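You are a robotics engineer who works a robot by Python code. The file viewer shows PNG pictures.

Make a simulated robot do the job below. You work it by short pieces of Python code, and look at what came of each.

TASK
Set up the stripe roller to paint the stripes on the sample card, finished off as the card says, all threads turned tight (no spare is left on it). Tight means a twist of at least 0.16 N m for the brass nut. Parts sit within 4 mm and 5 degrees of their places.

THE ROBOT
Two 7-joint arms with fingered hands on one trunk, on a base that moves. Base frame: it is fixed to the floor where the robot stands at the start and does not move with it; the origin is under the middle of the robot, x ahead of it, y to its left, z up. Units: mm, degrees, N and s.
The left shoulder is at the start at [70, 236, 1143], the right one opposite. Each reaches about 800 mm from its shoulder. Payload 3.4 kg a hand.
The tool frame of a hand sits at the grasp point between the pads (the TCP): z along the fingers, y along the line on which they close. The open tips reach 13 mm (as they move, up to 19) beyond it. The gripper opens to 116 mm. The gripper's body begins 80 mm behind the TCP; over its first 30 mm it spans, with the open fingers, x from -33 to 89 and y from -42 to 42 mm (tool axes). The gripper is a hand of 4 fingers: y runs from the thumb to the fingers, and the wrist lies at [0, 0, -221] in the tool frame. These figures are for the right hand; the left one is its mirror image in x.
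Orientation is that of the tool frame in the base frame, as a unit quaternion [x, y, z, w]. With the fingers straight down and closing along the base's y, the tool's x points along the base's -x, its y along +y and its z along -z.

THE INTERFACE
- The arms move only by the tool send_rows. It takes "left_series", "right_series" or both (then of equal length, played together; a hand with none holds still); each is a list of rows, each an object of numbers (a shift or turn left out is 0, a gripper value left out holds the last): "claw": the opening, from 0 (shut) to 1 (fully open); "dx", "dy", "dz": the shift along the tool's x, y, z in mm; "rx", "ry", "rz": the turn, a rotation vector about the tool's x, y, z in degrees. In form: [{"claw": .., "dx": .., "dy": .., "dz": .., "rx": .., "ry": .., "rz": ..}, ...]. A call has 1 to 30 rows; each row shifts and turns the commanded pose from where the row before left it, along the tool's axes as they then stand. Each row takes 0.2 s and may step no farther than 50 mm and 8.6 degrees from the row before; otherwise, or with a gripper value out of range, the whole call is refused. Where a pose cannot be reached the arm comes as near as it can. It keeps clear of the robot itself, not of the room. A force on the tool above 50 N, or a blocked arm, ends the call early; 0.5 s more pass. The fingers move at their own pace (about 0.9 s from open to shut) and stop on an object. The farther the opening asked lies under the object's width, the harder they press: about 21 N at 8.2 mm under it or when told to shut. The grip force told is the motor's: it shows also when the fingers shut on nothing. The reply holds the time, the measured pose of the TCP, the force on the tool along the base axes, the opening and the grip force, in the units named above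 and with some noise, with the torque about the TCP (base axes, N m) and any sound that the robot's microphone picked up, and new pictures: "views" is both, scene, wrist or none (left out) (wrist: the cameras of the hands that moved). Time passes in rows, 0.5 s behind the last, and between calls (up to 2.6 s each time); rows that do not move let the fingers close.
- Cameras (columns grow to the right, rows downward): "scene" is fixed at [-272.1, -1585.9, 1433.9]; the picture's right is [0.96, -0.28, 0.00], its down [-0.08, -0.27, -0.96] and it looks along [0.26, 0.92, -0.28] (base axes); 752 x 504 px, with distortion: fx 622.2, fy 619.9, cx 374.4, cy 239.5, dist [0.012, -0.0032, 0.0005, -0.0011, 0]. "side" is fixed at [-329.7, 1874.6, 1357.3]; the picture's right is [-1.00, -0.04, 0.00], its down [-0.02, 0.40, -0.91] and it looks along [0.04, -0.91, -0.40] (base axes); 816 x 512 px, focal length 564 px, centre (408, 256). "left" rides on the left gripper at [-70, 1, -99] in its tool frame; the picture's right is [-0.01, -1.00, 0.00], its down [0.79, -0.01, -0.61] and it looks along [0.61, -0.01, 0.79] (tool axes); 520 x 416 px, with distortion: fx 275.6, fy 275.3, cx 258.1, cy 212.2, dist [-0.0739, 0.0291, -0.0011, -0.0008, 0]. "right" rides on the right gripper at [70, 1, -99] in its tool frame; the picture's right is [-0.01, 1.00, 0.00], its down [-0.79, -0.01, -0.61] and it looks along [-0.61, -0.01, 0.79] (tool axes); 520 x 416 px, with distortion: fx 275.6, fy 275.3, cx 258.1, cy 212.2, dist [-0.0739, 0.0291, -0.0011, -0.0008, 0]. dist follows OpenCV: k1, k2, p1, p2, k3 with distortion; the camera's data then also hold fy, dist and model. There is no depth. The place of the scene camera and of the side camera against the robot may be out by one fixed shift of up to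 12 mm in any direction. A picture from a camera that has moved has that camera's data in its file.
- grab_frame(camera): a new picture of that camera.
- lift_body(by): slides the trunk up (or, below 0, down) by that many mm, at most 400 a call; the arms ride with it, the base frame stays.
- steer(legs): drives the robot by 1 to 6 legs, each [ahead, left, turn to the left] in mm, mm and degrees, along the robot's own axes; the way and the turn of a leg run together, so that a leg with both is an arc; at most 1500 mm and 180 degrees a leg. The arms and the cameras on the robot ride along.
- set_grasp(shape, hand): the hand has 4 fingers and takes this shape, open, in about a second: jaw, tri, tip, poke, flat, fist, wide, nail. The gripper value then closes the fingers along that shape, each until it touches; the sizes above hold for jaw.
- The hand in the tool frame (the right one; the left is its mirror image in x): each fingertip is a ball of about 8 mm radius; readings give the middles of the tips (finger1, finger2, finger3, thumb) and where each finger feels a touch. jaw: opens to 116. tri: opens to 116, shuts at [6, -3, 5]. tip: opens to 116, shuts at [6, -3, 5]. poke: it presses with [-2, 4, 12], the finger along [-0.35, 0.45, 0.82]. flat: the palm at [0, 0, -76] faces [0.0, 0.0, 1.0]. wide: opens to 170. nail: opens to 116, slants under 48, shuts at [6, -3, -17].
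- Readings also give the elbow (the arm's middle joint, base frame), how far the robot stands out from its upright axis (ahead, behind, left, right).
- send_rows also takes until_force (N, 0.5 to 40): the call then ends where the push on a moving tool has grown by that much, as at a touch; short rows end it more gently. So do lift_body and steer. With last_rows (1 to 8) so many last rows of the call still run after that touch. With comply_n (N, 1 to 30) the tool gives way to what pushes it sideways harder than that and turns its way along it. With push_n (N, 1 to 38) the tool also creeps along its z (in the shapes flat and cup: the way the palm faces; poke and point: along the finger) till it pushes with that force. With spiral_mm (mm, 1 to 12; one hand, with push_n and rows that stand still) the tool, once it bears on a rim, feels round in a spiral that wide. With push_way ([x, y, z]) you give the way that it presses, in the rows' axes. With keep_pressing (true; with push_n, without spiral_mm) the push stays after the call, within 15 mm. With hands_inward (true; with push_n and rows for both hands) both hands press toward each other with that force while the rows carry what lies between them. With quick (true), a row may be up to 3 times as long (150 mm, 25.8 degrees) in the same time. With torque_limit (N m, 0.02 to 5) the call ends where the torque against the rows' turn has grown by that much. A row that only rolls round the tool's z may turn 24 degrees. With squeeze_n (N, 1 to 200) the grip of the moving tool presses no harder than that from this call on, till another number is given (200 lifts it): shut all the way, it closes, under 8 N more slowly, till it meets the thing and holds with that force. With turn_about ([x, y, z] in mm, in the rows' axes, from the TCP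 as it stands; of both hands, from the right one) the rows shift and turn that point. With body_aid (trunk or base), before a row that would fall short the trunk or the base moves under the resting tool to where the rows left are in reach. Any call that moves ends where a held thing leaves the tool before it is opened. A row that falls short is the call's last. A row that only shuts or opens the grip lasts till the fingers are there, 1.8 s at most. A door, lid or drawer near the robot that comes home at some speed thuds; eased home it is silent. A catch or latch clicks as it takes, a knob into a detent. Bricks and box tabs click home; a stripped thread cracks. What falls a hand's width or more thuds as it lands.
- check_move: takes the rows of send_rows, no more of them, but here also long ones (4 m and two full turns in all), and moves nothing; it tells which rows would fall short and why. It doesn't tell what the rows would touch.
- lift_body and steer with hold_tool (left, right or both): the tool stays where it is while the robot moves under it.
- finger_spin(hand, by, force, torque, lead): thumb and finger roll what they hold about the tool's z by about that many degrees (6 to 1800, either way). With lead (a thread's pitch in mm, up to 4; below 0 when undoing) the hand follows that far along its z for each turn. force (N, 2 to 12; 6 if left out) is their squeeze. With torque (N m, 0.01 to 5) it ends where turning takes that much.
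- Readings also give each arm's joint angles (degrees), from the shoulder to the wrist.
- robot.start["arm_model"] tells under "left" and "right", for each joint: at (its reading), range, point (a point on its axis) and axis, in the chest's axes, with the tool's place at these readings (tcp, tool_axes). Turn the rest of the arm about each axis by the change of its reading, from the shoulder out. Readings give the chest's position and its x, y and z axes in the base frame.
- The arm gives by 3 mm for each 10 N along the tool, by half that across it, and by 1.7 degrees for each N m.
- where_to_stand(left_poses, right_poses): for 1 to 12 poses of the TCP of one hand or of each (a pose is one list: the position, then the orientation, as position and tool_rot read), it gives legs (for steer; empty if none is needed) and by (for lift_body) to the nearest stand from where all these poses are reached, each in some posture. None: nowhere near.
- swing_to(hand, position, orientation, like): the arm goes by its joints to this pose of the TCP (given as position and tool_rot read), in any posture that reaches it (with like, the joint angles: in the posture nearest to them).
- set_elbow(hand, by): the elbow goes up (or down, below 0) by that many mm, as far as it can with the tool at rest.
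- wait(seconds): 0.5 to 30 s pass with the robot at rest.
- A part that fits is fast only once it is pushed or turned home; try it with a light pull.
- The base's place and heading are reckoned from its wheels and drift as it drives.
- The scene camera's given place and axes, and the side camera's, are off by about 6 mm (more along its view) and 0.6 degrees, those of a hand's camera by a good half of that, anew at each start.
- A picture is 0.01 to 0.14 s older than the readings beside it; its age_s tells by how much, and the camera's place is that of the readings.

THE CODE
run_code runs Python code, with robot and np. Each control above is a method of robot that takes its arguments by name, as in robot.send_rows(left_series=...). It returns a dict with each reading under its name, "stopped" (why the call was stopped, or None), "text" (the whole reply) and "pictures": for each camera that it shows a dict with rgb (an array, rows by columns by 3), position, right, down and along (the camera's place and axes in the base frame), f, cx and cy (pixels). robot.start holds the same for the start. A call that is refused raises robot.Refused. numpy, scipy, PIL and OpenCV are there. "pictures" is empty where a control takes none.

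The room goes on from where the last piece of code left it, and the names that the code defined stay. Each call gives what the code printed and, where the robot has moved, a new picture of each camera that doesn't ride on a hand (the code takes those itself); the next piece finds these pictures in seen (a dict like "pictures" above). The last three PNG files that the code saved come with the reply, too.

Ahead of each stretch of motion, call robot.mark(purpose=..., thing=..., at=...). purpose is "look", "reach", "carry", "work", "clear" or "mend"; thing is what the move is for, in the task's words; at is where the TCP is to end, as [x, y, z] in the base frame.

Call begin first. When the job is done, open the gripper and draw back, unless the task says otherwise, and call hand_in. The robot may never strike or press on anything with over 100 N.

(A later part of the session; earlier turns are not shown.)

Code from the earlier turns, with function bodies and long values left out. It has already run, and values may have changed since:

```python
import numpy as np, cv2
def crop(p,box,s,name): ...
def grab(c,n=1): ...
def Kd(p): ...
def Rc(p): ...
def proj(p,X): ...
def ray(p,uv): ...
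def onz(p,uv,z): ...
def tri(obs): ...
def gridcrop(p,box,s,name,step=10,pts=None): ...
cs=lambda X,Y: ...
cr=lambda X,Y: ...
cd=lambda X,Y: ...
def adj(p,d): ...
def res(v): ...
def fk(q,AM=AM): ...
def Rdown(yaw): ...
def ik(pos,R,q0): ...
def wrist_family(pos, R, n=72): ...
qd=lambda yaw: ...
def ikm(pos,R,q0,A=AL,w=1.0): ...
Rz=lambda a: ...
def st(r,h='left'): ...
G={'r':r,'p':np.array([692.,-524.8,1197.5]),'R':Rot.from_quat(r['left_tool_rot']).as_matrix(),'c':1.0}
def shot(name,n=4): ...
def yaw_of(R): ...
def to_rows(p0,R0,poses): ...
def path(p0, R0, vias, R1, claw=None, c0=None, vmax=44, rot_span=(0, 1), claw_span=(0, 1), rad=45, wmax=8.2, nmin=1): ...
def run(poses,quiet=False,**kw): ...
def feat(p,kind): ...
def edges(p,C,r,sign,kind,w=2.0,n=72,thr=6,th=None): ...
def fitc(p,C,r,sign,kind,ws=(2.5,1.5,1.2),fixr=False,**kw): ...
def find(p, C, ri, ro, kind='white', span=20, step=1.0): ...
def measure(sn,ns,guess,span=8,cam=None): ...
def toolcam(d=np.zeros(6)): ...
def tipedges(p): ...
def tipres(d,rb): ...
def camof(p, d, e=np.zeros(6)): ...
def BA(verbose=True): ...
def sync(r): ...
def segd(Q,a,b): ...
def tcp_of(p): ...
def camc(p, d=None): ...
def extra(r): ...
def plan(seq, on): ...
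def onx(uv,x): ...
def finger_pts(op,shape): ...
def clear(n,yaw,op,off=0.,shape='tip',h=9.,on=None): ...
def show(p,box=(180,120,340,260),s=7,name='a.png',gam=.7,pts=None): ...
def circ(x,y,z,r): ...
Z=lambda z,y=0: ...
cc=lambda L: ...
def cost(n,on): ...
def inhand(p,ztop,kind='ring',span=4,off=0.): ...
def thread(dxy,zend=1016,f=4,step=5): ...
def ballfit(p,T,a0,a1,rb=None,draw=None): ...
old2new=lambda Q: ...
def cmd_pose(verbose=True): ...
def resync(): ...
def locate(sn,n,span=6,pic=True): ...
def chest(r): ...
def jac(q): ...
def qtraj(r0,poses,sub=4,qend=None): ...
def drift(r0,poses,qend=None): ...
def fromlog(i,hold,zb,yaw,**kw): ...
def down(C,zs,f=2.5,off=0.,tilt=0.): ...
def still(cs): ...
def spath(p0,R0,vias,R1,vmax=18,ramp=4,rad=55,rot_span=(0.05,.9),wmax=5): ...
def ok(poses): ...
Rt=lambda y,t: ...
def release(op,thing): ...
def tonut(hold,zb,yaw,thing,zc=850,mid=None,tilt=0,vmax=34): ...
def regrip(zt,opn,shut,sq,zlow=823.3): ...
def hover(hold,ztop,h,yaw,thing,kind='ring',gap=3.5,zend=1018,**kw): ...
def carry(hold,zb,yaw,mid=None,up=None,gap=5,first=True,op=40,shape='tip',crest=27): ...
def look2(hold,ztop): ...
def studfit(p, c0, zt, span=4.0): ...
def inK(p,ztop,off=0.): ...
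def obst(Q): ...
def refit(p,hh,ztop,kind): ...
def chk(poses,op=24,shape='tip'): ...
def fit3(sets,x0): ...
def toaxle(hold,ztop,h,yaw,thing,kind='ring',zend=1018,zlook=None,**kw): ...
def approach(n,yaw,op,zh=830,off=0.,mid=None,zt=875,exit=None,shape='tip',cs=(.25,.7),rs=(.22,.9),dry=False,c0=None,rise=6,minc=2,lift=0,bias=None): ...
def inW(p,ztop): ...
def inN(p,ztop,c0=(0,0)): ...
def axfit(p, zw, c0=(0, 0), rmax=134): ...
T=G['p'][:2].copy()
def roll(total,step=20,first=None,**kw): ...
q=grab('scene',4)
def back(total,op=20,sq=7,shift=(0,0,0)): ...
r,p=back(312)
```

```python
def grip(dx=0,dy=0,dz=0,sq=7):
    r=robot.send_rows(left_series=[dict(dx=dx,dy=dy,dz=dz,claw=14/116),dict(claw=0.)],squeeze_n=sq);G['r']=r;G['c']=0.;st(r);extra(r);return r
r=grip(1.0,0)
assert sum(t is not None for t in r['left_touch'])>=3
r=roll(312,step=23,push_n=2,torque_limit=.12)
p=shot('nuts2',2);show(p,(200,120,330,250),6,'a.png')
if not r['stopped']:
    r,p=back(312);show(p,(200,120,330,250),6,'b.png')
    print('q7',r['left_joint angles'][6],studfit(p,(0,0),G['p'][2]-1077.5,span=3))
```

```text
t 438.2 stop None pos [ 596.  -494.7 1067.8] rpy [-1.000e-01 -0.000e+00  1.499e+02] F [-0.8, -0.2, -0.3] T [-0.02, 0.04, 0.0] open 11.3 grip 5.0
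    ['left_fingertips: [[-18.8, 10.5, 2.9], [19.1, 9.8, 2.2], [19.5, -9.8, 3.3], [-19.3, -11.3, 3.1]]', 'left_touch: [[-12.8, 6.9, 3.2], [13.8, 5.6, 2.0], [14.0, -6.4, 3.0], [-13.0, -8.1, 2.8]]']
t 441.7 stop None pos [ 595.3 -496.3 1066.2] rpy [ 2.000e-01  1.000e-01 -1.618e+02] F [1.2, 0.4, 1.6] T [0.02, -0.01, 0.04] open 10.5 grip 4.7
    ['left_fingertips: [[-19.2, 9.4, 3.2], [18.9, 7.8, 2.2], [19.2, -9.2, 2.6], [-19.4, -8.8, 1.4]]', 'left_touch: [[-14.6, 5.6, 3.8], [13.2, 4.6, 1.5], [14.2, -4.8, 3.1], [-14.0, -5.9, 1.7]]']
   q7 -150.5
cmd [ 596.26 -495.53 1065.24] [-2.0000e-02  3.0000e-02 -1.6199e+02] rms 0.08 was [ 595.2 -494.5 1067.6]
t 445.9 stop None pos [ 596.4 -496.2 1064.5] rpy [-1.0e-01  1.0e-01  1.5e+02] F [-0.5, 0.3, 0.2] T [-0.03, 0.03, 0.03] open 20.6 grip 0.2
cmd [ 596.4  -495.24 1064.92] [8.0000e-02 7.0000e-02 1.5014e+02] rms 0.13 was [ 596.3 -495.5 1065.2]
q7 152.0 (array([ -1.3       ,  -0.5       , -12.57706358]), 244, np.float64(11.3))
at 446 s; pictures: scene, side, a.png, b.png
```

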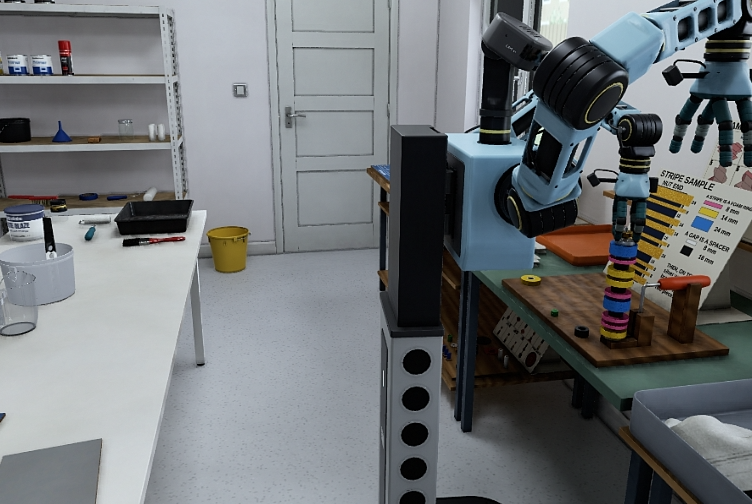

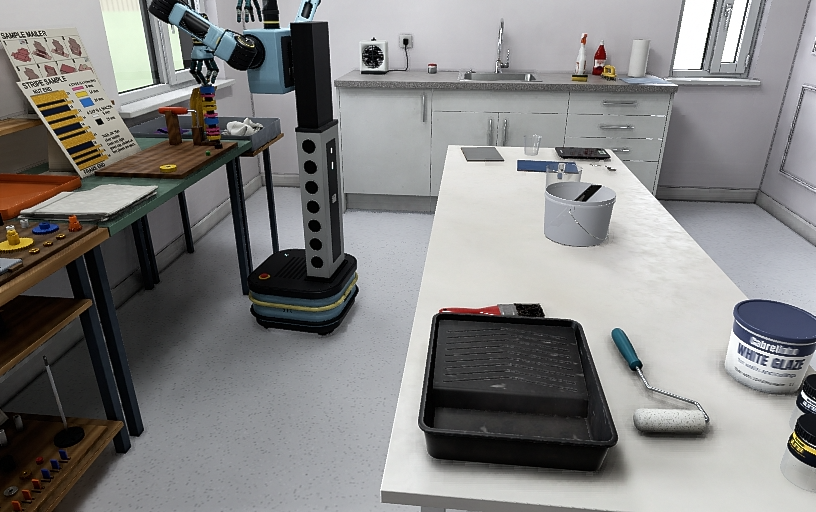

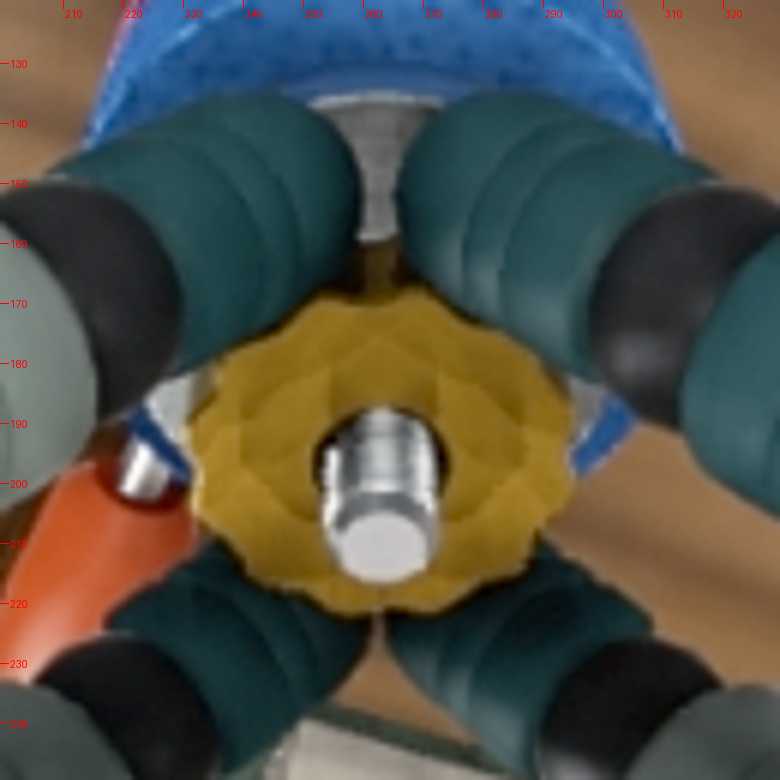

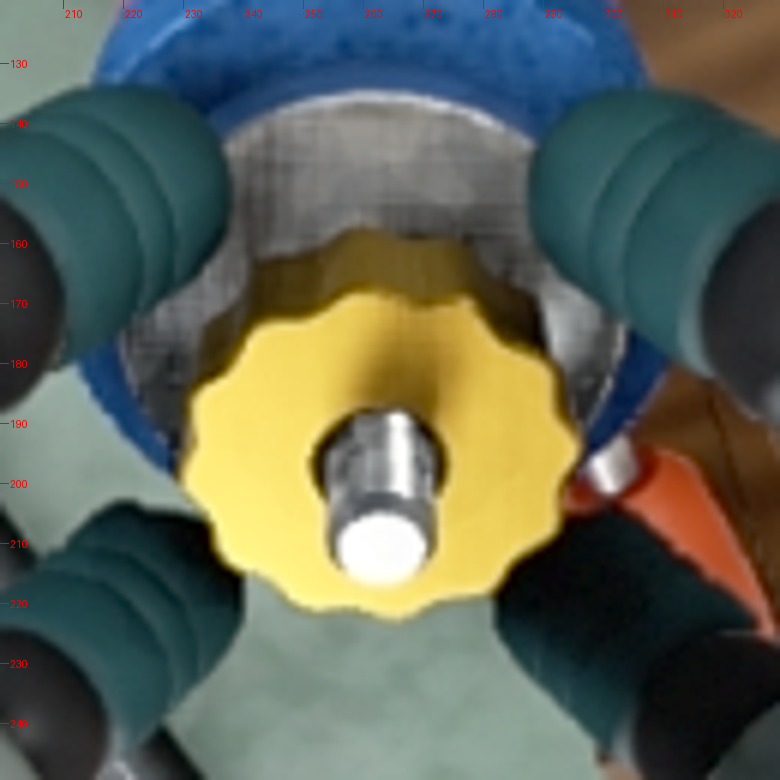

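```python
r=grip(-.3,-.3,-1.6)
assert sum(t is not None for t in r['left_touch'])>=3
r=roll(312,step=23,push_n=1,torque_limit=.12)
p=shot('nuts3',2);show(p,(200,120,330,250),6,'a.png')
if not r['stopped']:
    r,p=back(312);show(p,(200,120,330,250),6,'b.png')
    print('q7',r['left_joint angles'][6],studfit(p,(0,0),G['p'][2]-1077.5,span=3))
q=grab('scene',4);gridcrop(q,(595,200,655,260),12,'c.png')
```

```text
t 447.5 stop None pos [ 595.9 -496.4 1066.8] rpy [-1.000e-01  1.000e-01  1.499e+02] F [0.7, -0.3, -0.4] T [-0.03, 0.01, 0.01] open 3.9 grip 6.8
    ['left_fingertips: [[-19.0, 7.8, 5.1], [19.1, 9.4, 4.1], [18.6, -8.0, 5.3], [-18.9, -9.0, 4.3]]', 'left_touch: [[-13.2, 5.8, 4.8], [13.7, 5.4, 4.5], [13.1, -6.6, 4.8], [-13.4, -5.8, 3.9]]']
t 451.1 stop None pos [ 595.5 -495.1 1064. ] rpy [-1.000e-01  1.000e-01 -1.618e+02] F [0.7, 0.5, 1.4] T [0.01, -0.01, 0.01] open 3.1 grip 7.0
    ['left_fingertips: [[-19.1, 7.3, 4.3], [19.3, 8.3, 4.5], [19.1, -7.7, 3.2], [-20.2, -6.7, 2.9]]', 'left_touch: [[-14.6, 4.1, 4.1], [13.8, 5.0, 4.1], [13.1, -6.0, 3.5], [-15.2, -4.8, 2.7]]']
   q7 -150.4
cmd [ 595.49 -495.07 1064.49] [-2.0000e-02  6.0000e-02 -1.6199e+02] rms 0.15 was [ 596.4 -495.2 1064.9]
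t 455.3 stop None pos [ 595.1 -494.2 1062.7] rpy [-1.000e-01 -0.000e+00  1.499e+02] F [-0.2, 0.0, 0.0] T [0.0, 0.0, 0.01] open 20.7 grip 0.0
cmd [ 595.54 -494.94 1064.39] [-4.0000e-02 -8.0000e-02  1.4999e+02] rms 0.17 was [ 595.5 -495.1 1064.5]
q7 154.8 (array([  0.7       ,  -0.3       , -13.10599489]), 232, np.float64(13.9))
at 455 s; pictures: scene, side, a.png, b.png, c.png
```

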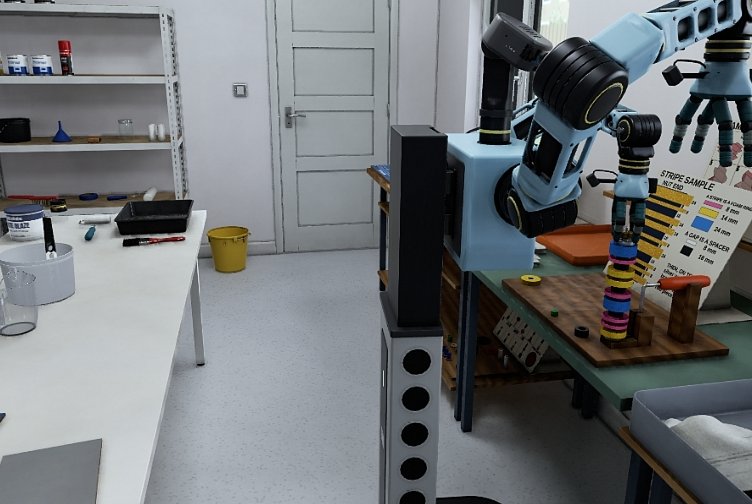

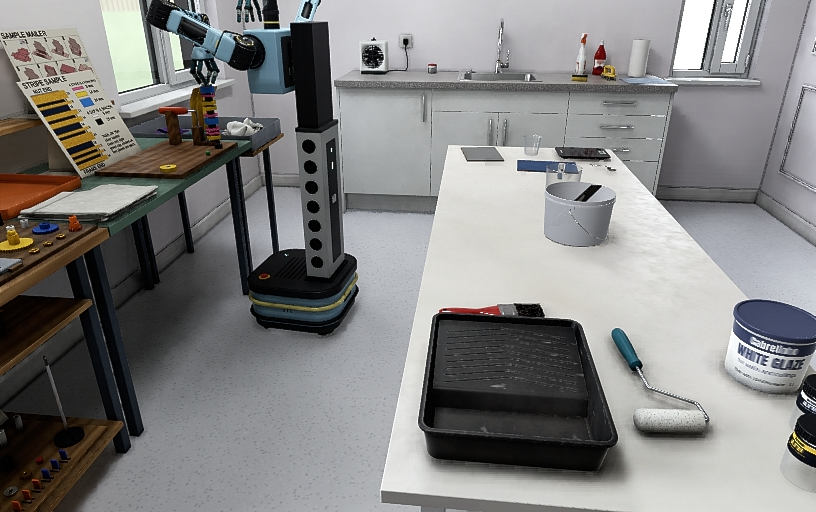

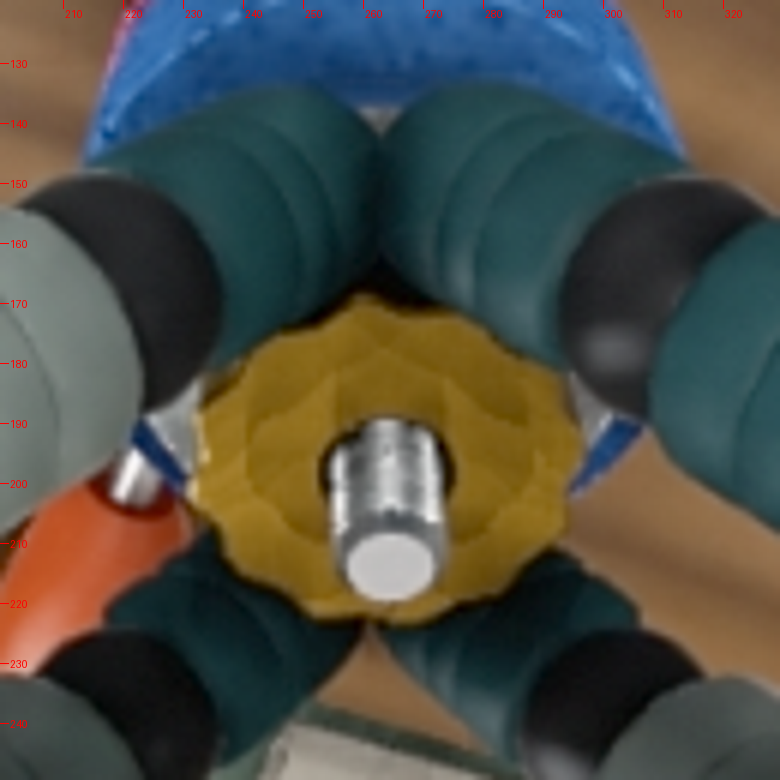

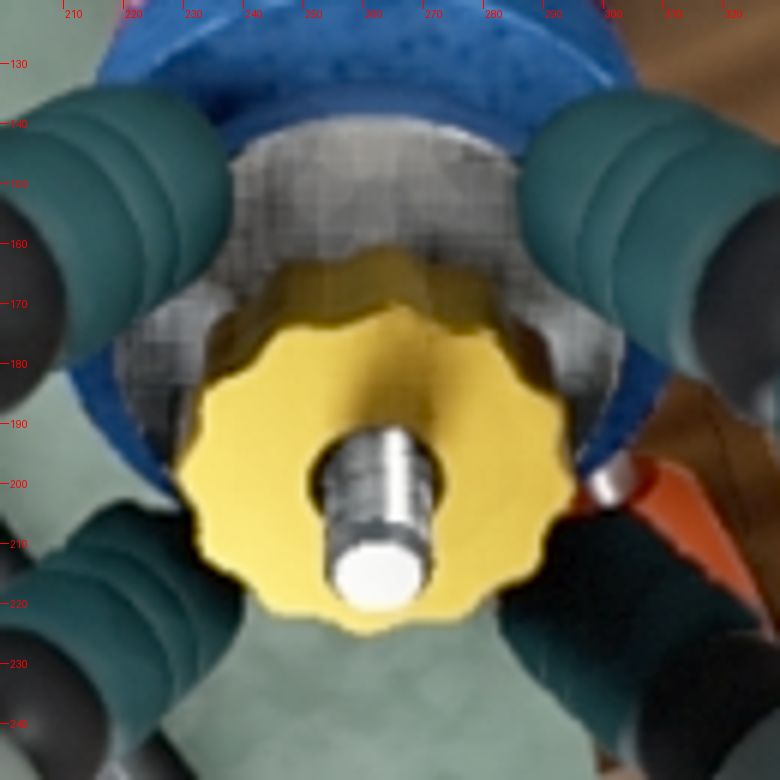

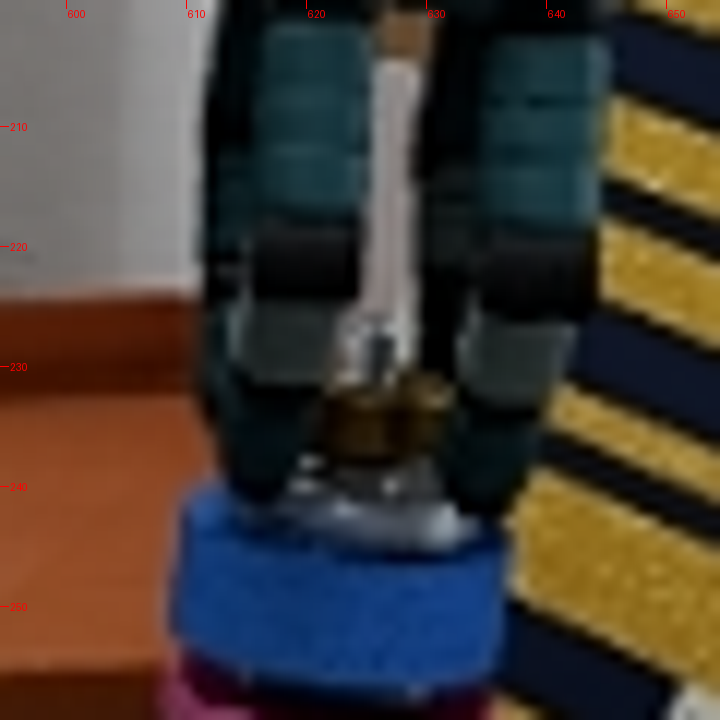

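```python
r=grip(.6,-.2,-1.6)
assert sum(t is not None for t in r['left_touch'])>=3
r=roll(312,step=17,push_n=1,torque_limit=.1)
p=shot('nuts4',2);show(p,(200,120,330,250),6,'a.png')
if not r['stopped']:
    r,p=back(312,shift=(0,0,-1.5));show(p,(200,120,330,250),6,'b.png')
    print('q7',r['left_joint angles'][6],studfit(p,(0,0),G['p'][2]-1077.5,span=3))
q=grab('scene',4);gridcrop(q,(595,200,655,260),12,'c.png')
```

```text
t 456.7 stop None pos [ 596.3 -494.2 1065.3] rpy [-1.000e-01 -0.000e+00  1.499e+02] F [-0.7, -0.1, -0.3] T [0.0, 0.02, 0.0] open 4.1 grip 6.9
    ['left_fingertips: [[-18.1, 8.5, 3.9], [18.5, 7.7, 4.3], [19.1, -10.1, 3.9], [-18.9, -6.8, 3.5]]', 'left_touch: [[-14.4, 6.7, 4.1], [13.3, 6.6, 3.8], [12.9, -6.7, 3.7], [-14.5, -5.0, 3.6]]']
t 461.2 stop None pos [ 596.8 -495.  1063. ] rpy [  -0.2    0.  -161.9] F [0.7, 0.4, -0.3] T [0.0, -0.01, 0.03] open 1.8 grip 7.5
    ['left_fingertips: [[-19.1, 4.7, 2.5], [19.4, 3.2, 2.2], [18.8, -6.3, 1.9], [-20.1, -3.9, 0.7]]', 'left_touch: [[-14.4, 2.1, 2.9], -, -, [-13.5, -4.3, -0.1]]']
   q7 -150.5
cmd [ 596.44 -495.09 1061.97] [-4.0000e-02 -1.0000e-02 -1.6186e+02] rms 0.17 was [ 595.5 -494.9 1064.4]
t 464.7 stop None pos [ 596.9 -494.9 1063.9] rpy [-1.000e-01 -0.000e+00  1.501e+02] F [-0.5, -0.3, -0.4] T [0.02, 0.01, 0.01] open 20.0 grip 0.0
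cmd [ 595.9  -495.26 1063.94] [5.0000e-02 6.0000e-02 1.5016e+02] rms 0.18 was [ 596.4 -495.1 1062. ]
q7 153.6 (array([ -0.8       ,   0.4       , -13.56364386]), 236, np.float64(12.3))
at 465 s; pictures: scene, side, a.png, b.png, c.png
```

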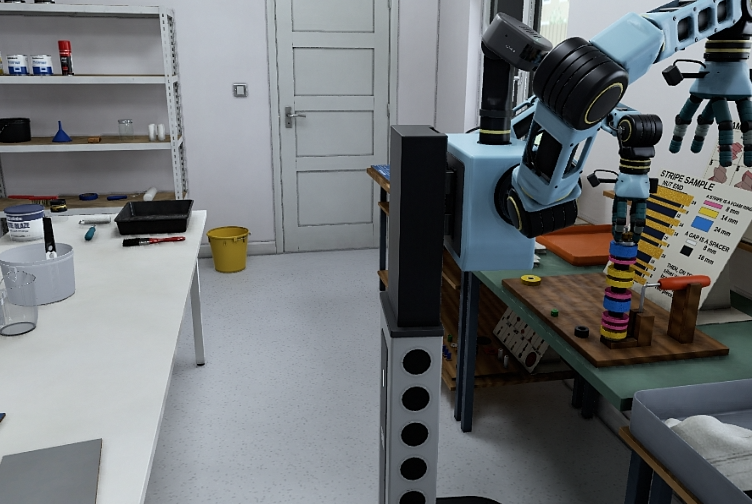

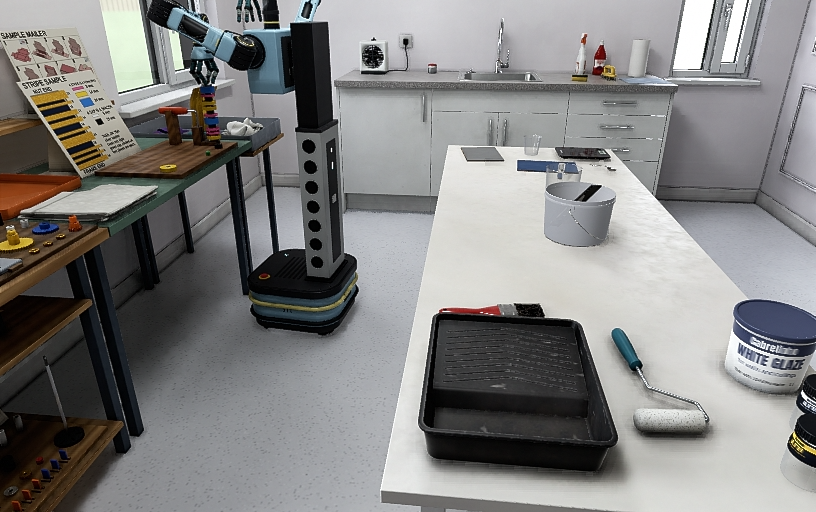

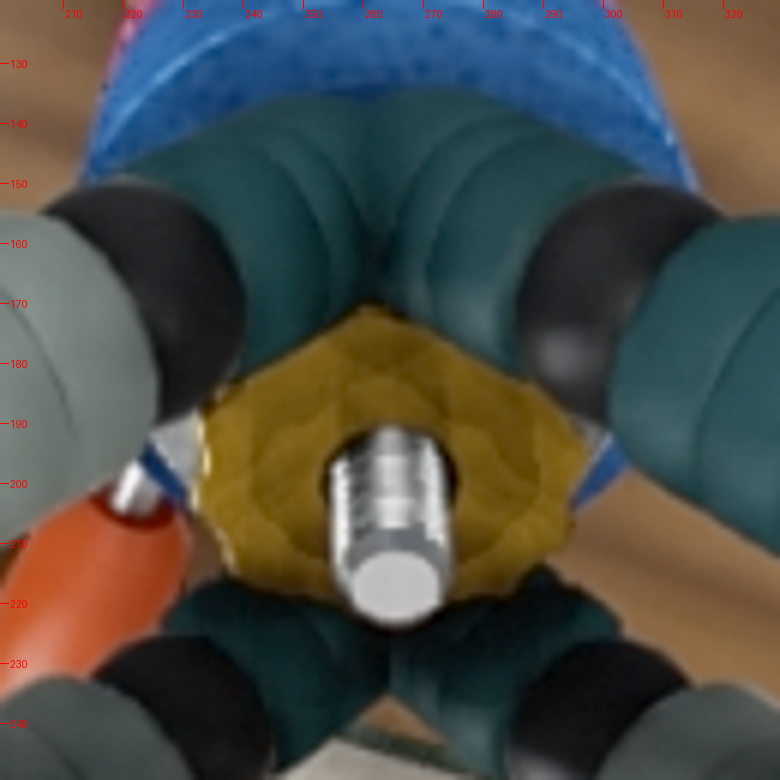

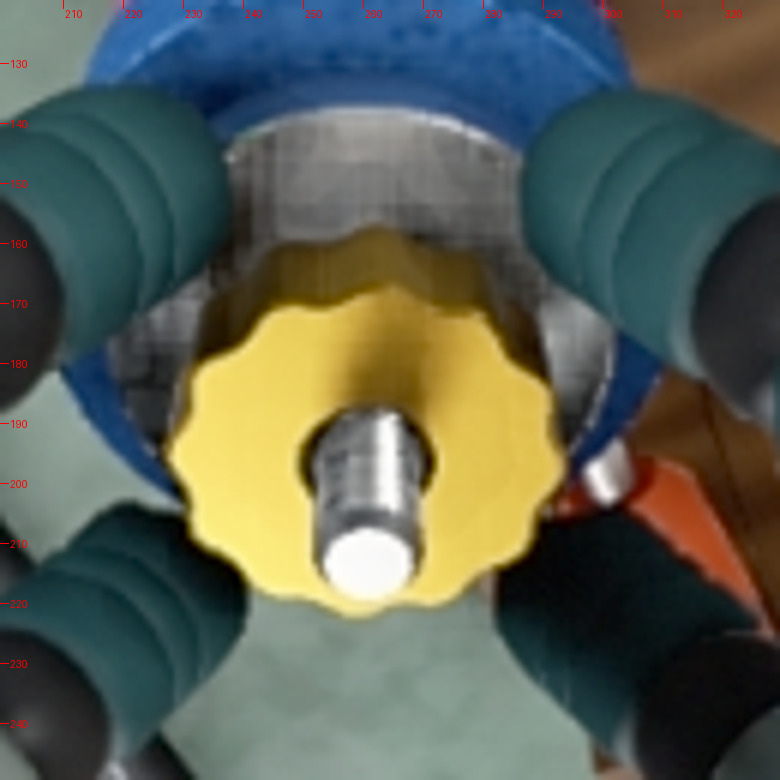

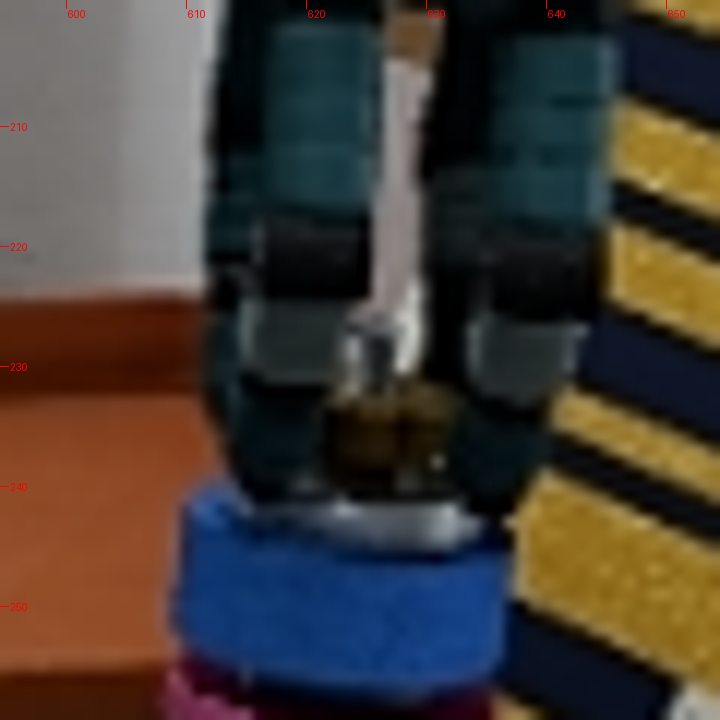

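```python
def phase(p,zt):
    # rib phase of the nut in the tool frame (deg, mod 30) and its centre
    F=feat(p,'Y');best=None
    c=np.array(studfit(p,(0,0),G['p'][2]-1077.5,span=3)[0][:2]);return c
r=grip(0,.3,-1.0,sq=11)
p=shot('nutg5',2);show(p,(200,120,330,250),6,'b.png')
assert sum(t is not None for t in r['left_touch'])>=3
r=roll(200,step=8,torque_limit=.2)
p=shot('nuts5',2);show(p,(200,120,330,250),6,'a.png')
```

```text
t 465.9 stop None pos [ 596.7 -495.4 1064.6] rpy [  0.   0. 150.] F [0.1, -0.3, 0.0] T [0.04, -0.01, 0.04] open 5.7 grip 8.0
    ['left_fingertips: [[-19.7, 11.1, 4.3], [19.0, 9.8, 4.1], [19.7, -10.1, 4.4], [-19.0, -9.6, 4.0]]', 'left_touch: [[-13.4, 6.9, 4.1], [11.9, 8.5, 3.7], [13.1, -6.1, 3.9], [-13.1, -7.8, 5.4]]']
t 472.5 stop None pos [ 596.3 -495.6 1064.3] rpy [ -0.1   0.5 -49.6] F [1.3, 0.1, -1.3] T [0.01, -0.01, 0.05] open 0.0 grip 11.8
    ['left_fingertips: [[-19.0, 7.2, 4.4], [19.3, 3.5, 2.4], [19.4, -5.8, 4.1], [-20.5, -1.0, 1.4]]', 'left_touch: [[-13.4, 5.5, 2.6], [14.3, 1.6, 2.3], [14.6, -2.9, 2.9], [-15.2, -1.5, 1.3]]']
   q7 -39.8
cmd [ 595.73 -495.66 1065.35] [-5.000e-02 -1.000e-02 -4.984e+01] rms 0.21 was [ 595.9 -495.3 1063.9]
at 472 s; pictures: scene, side, b.png, a.png
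```

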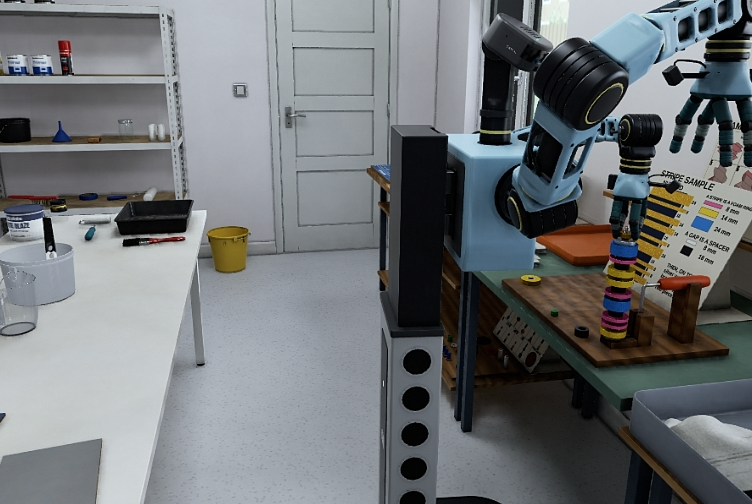

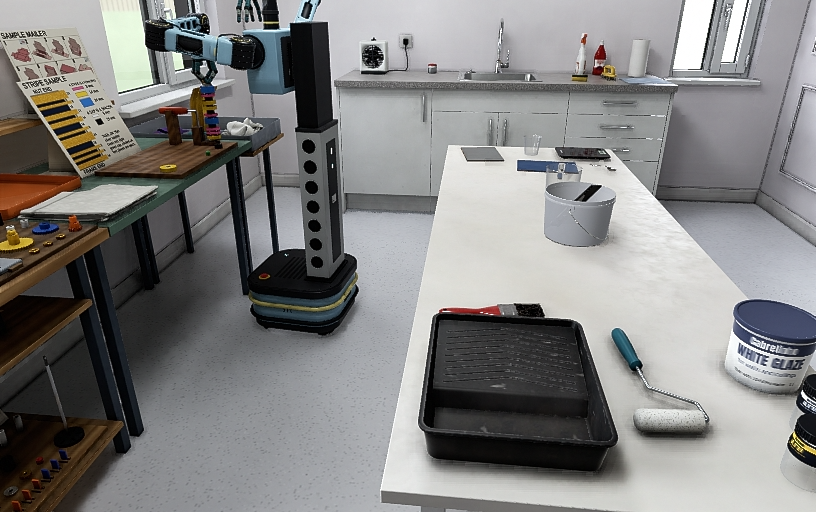

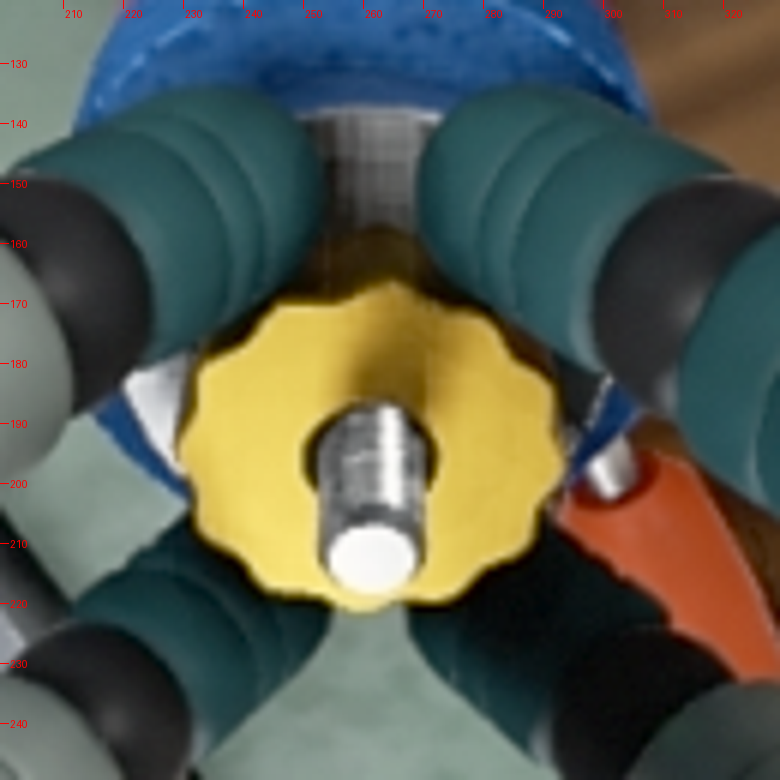

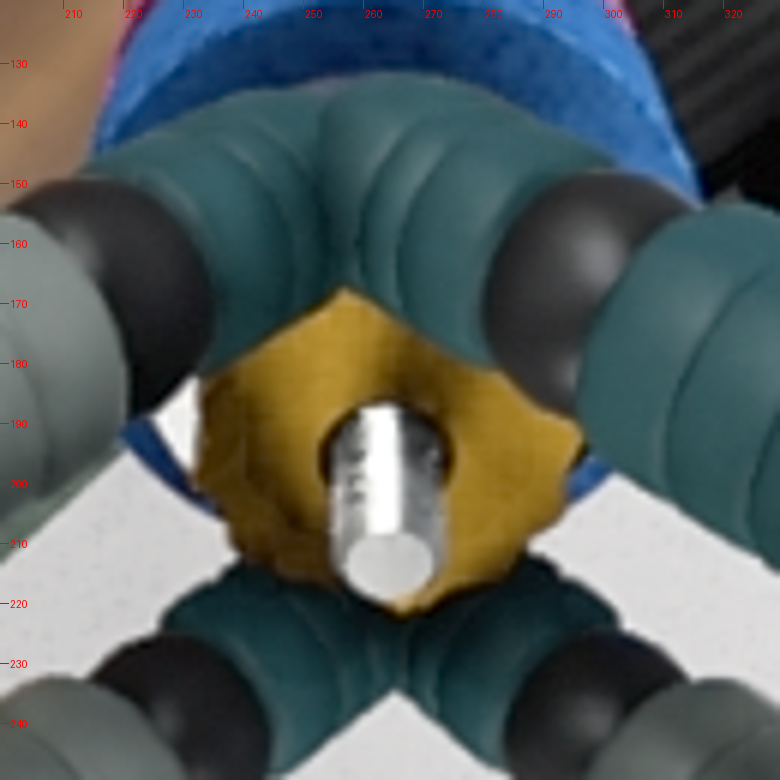

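```python
r=roll(120,step=8,torque_limit=.17)
p=shot('nuts6',3);show(p,(200,120,330,250),6,'a.png')
q=grab('scene',4);gridcrop(q,(595,200,655,260),12,'c.png')
```

```text
t 475.8 stop stopped in row 15 (left hand): the held thing left the tool; the commanded pose is now the measured one pos [ 593.9 -499.9 1070.1] rpy [   0.2   -0.6 -151.3] F [-1.3, -7.7, 3.9] T [-0.02, 0.1, 0.1] open 0.0 grip 11.0
    ['left_fingertips: [[-19.3, 8.8, 5.5], [18.4, -0.5, 0.6], [19.4, -5.8, 4.1], [-19.8, 3.0, 1.0]]']
   q7 -140.4
cmd [ 595.42 -498.76 1067.18] [   0.3    -0.4  -150.66] rms 0.16 was [ 595.7 -495.7 1065.4]
at 476 s; pictures: scene, side, a.png, c.png
```

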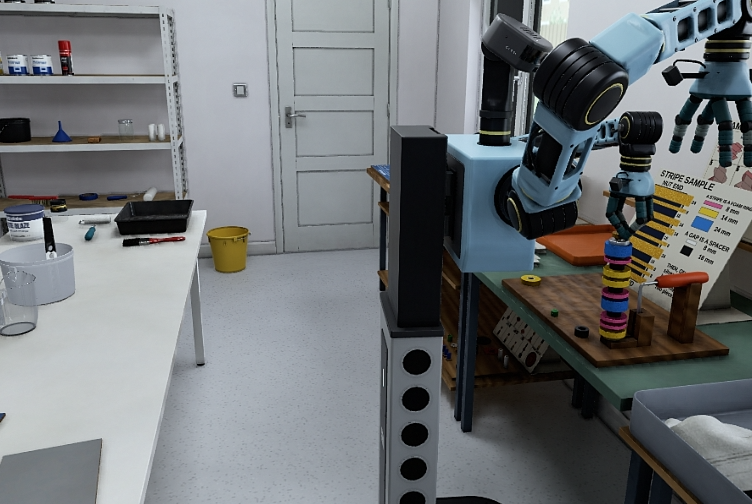

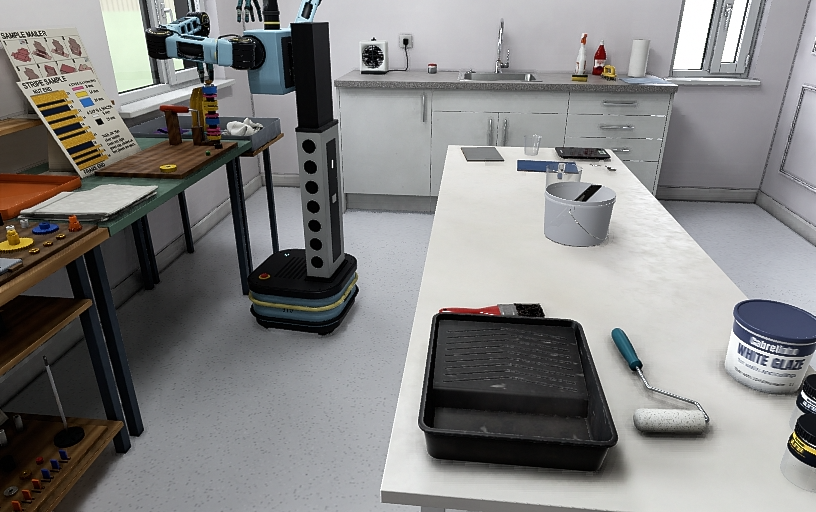

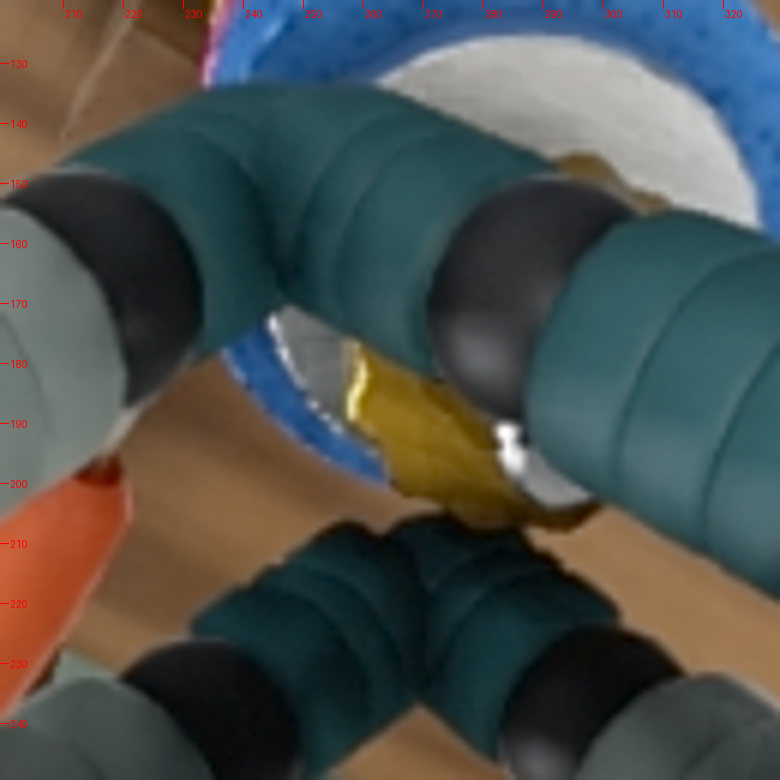

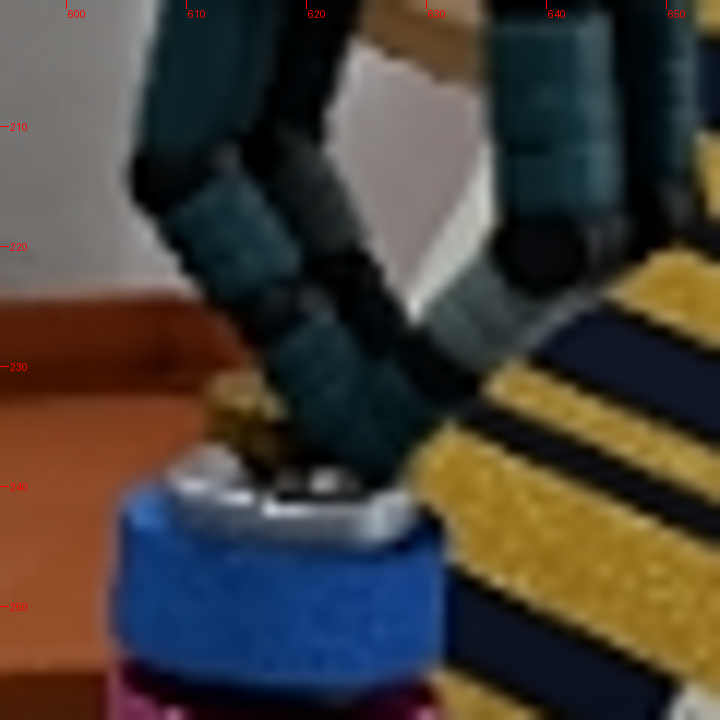

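```python
import inspect
ps=grab('scene',4)
gridcrop(ps,(560,170,730,370),5,'a.png')
pd=grab('side',4)
print(proj(pd,[[595.8,-495.1,1060],[595.8,-495.1,850],[826,-505,941]]))
u=proj(pd,[[595.8,-495.1,1060]])[0].astype(int)
gridcrop(pd,(u[0]-80,u[1]-40,u[0]+40,u[1]+80),8,'b.png')
p=shot('now',4)
show(p,(100,40,420,330),3,'c.png')
```

```text
[[207.26073271  85.733955  ]
 [214.34888063 136.7416893 ]
 [158.58495741 114.28274317]]
at 476 s; pictures: a.png, b.png, c.png
```

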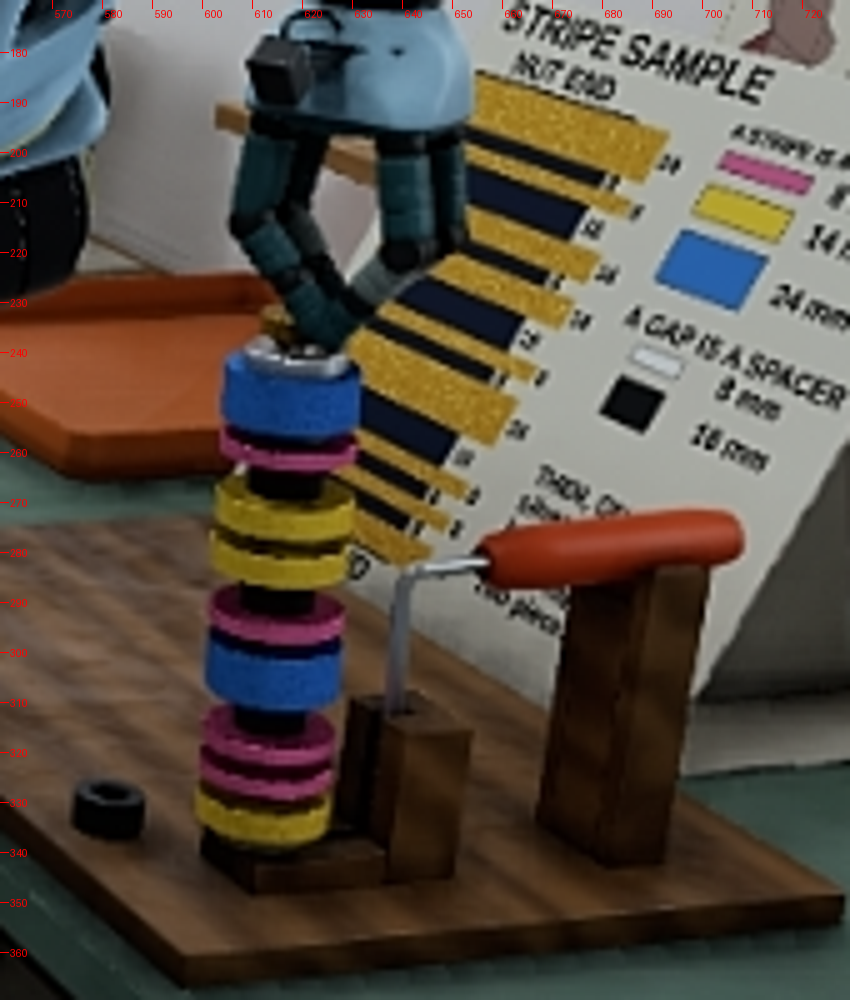

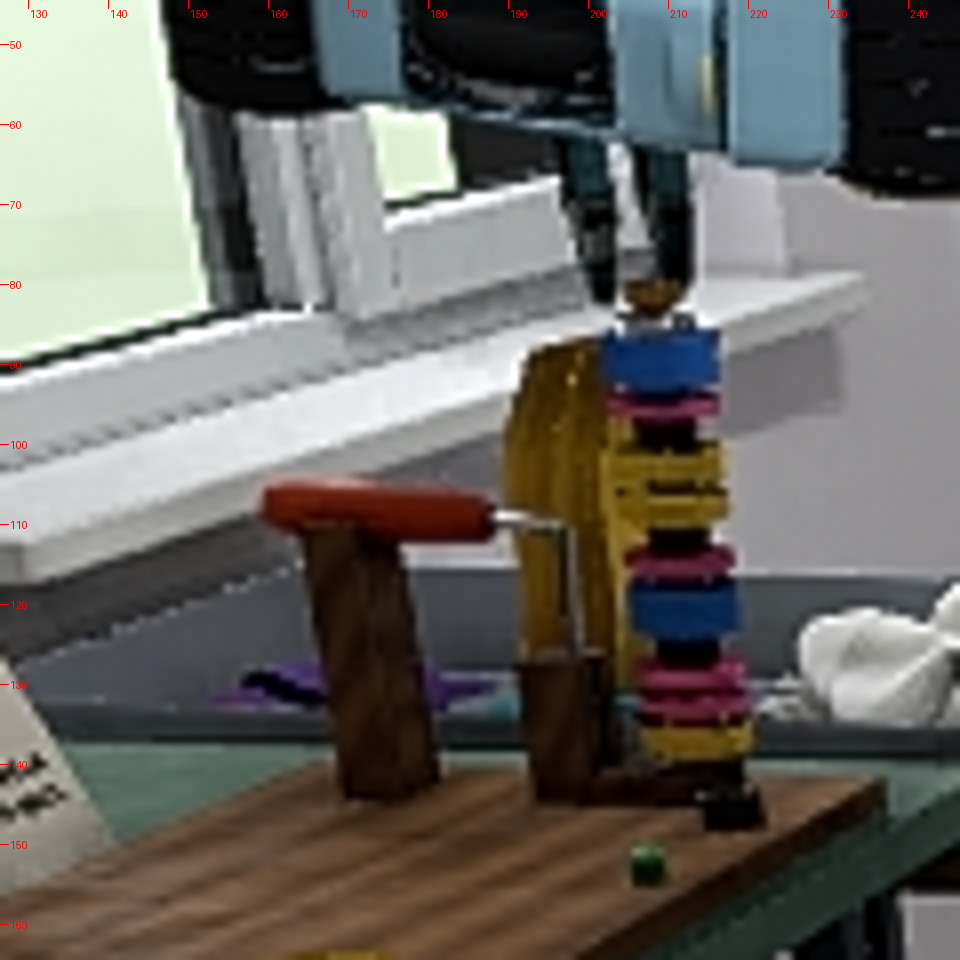

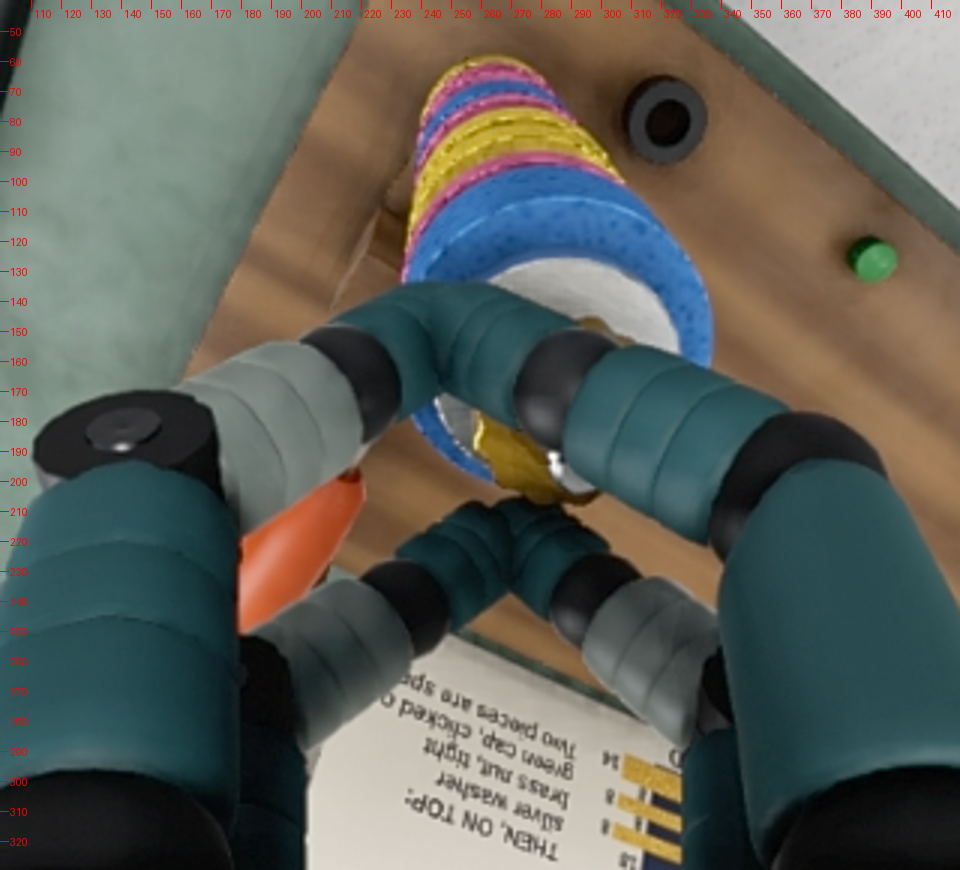

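```python
resync();p0=G['p'].copy();R=G['R']
tgt=p0+[12,-2,1]
robot.mark(purpose='mend',thing='stripe roller',at=[*map(float,tgt)])
poses=[(p0+np.array([12,-2,1])*u,R,None) for u in (.2,.5,.8,1.)]
r=run(poses,until_force=4);extra(r)
if r['stopped']:resync()
ps=grab('scene',4)
gridcrop(ps,(560,170,730,370),5,'a.png')
p=shot('now',4)
show(p,(100,40,420,330),3,'c.png')
```

```text
cmd [ 595.52 -498.5  1067.12] [   0.26   -0.43 -150.82] rms 0.12 was [ 595.4 -498.8 1067.2]
t 477.1 stop None pos [ 605.8 -502.  1070.1] rpy [ 1.00e-01 -6.00e-01 -1.51e+02] F [-2.9, -4.4, 4.2] T [-0.06, 0.11, 0.07] open 0.0 grip 11.0
   err [-1.7 -1.5  2. ] elbow [624.0, -201.5, 1224.6] q [96.3, 20.8, -77.7, 107.7, -79.4, 101.3, -142.3]
    ['left_fingertips: [[-19.6, 7.7, 4.6], [18.4, -0.5, 0.6], [19.4, -5.8, 4.1], [-20.2, 2.6, 0.1]]']
at 477 s; pictures: scene, side, a.png, c.png
```

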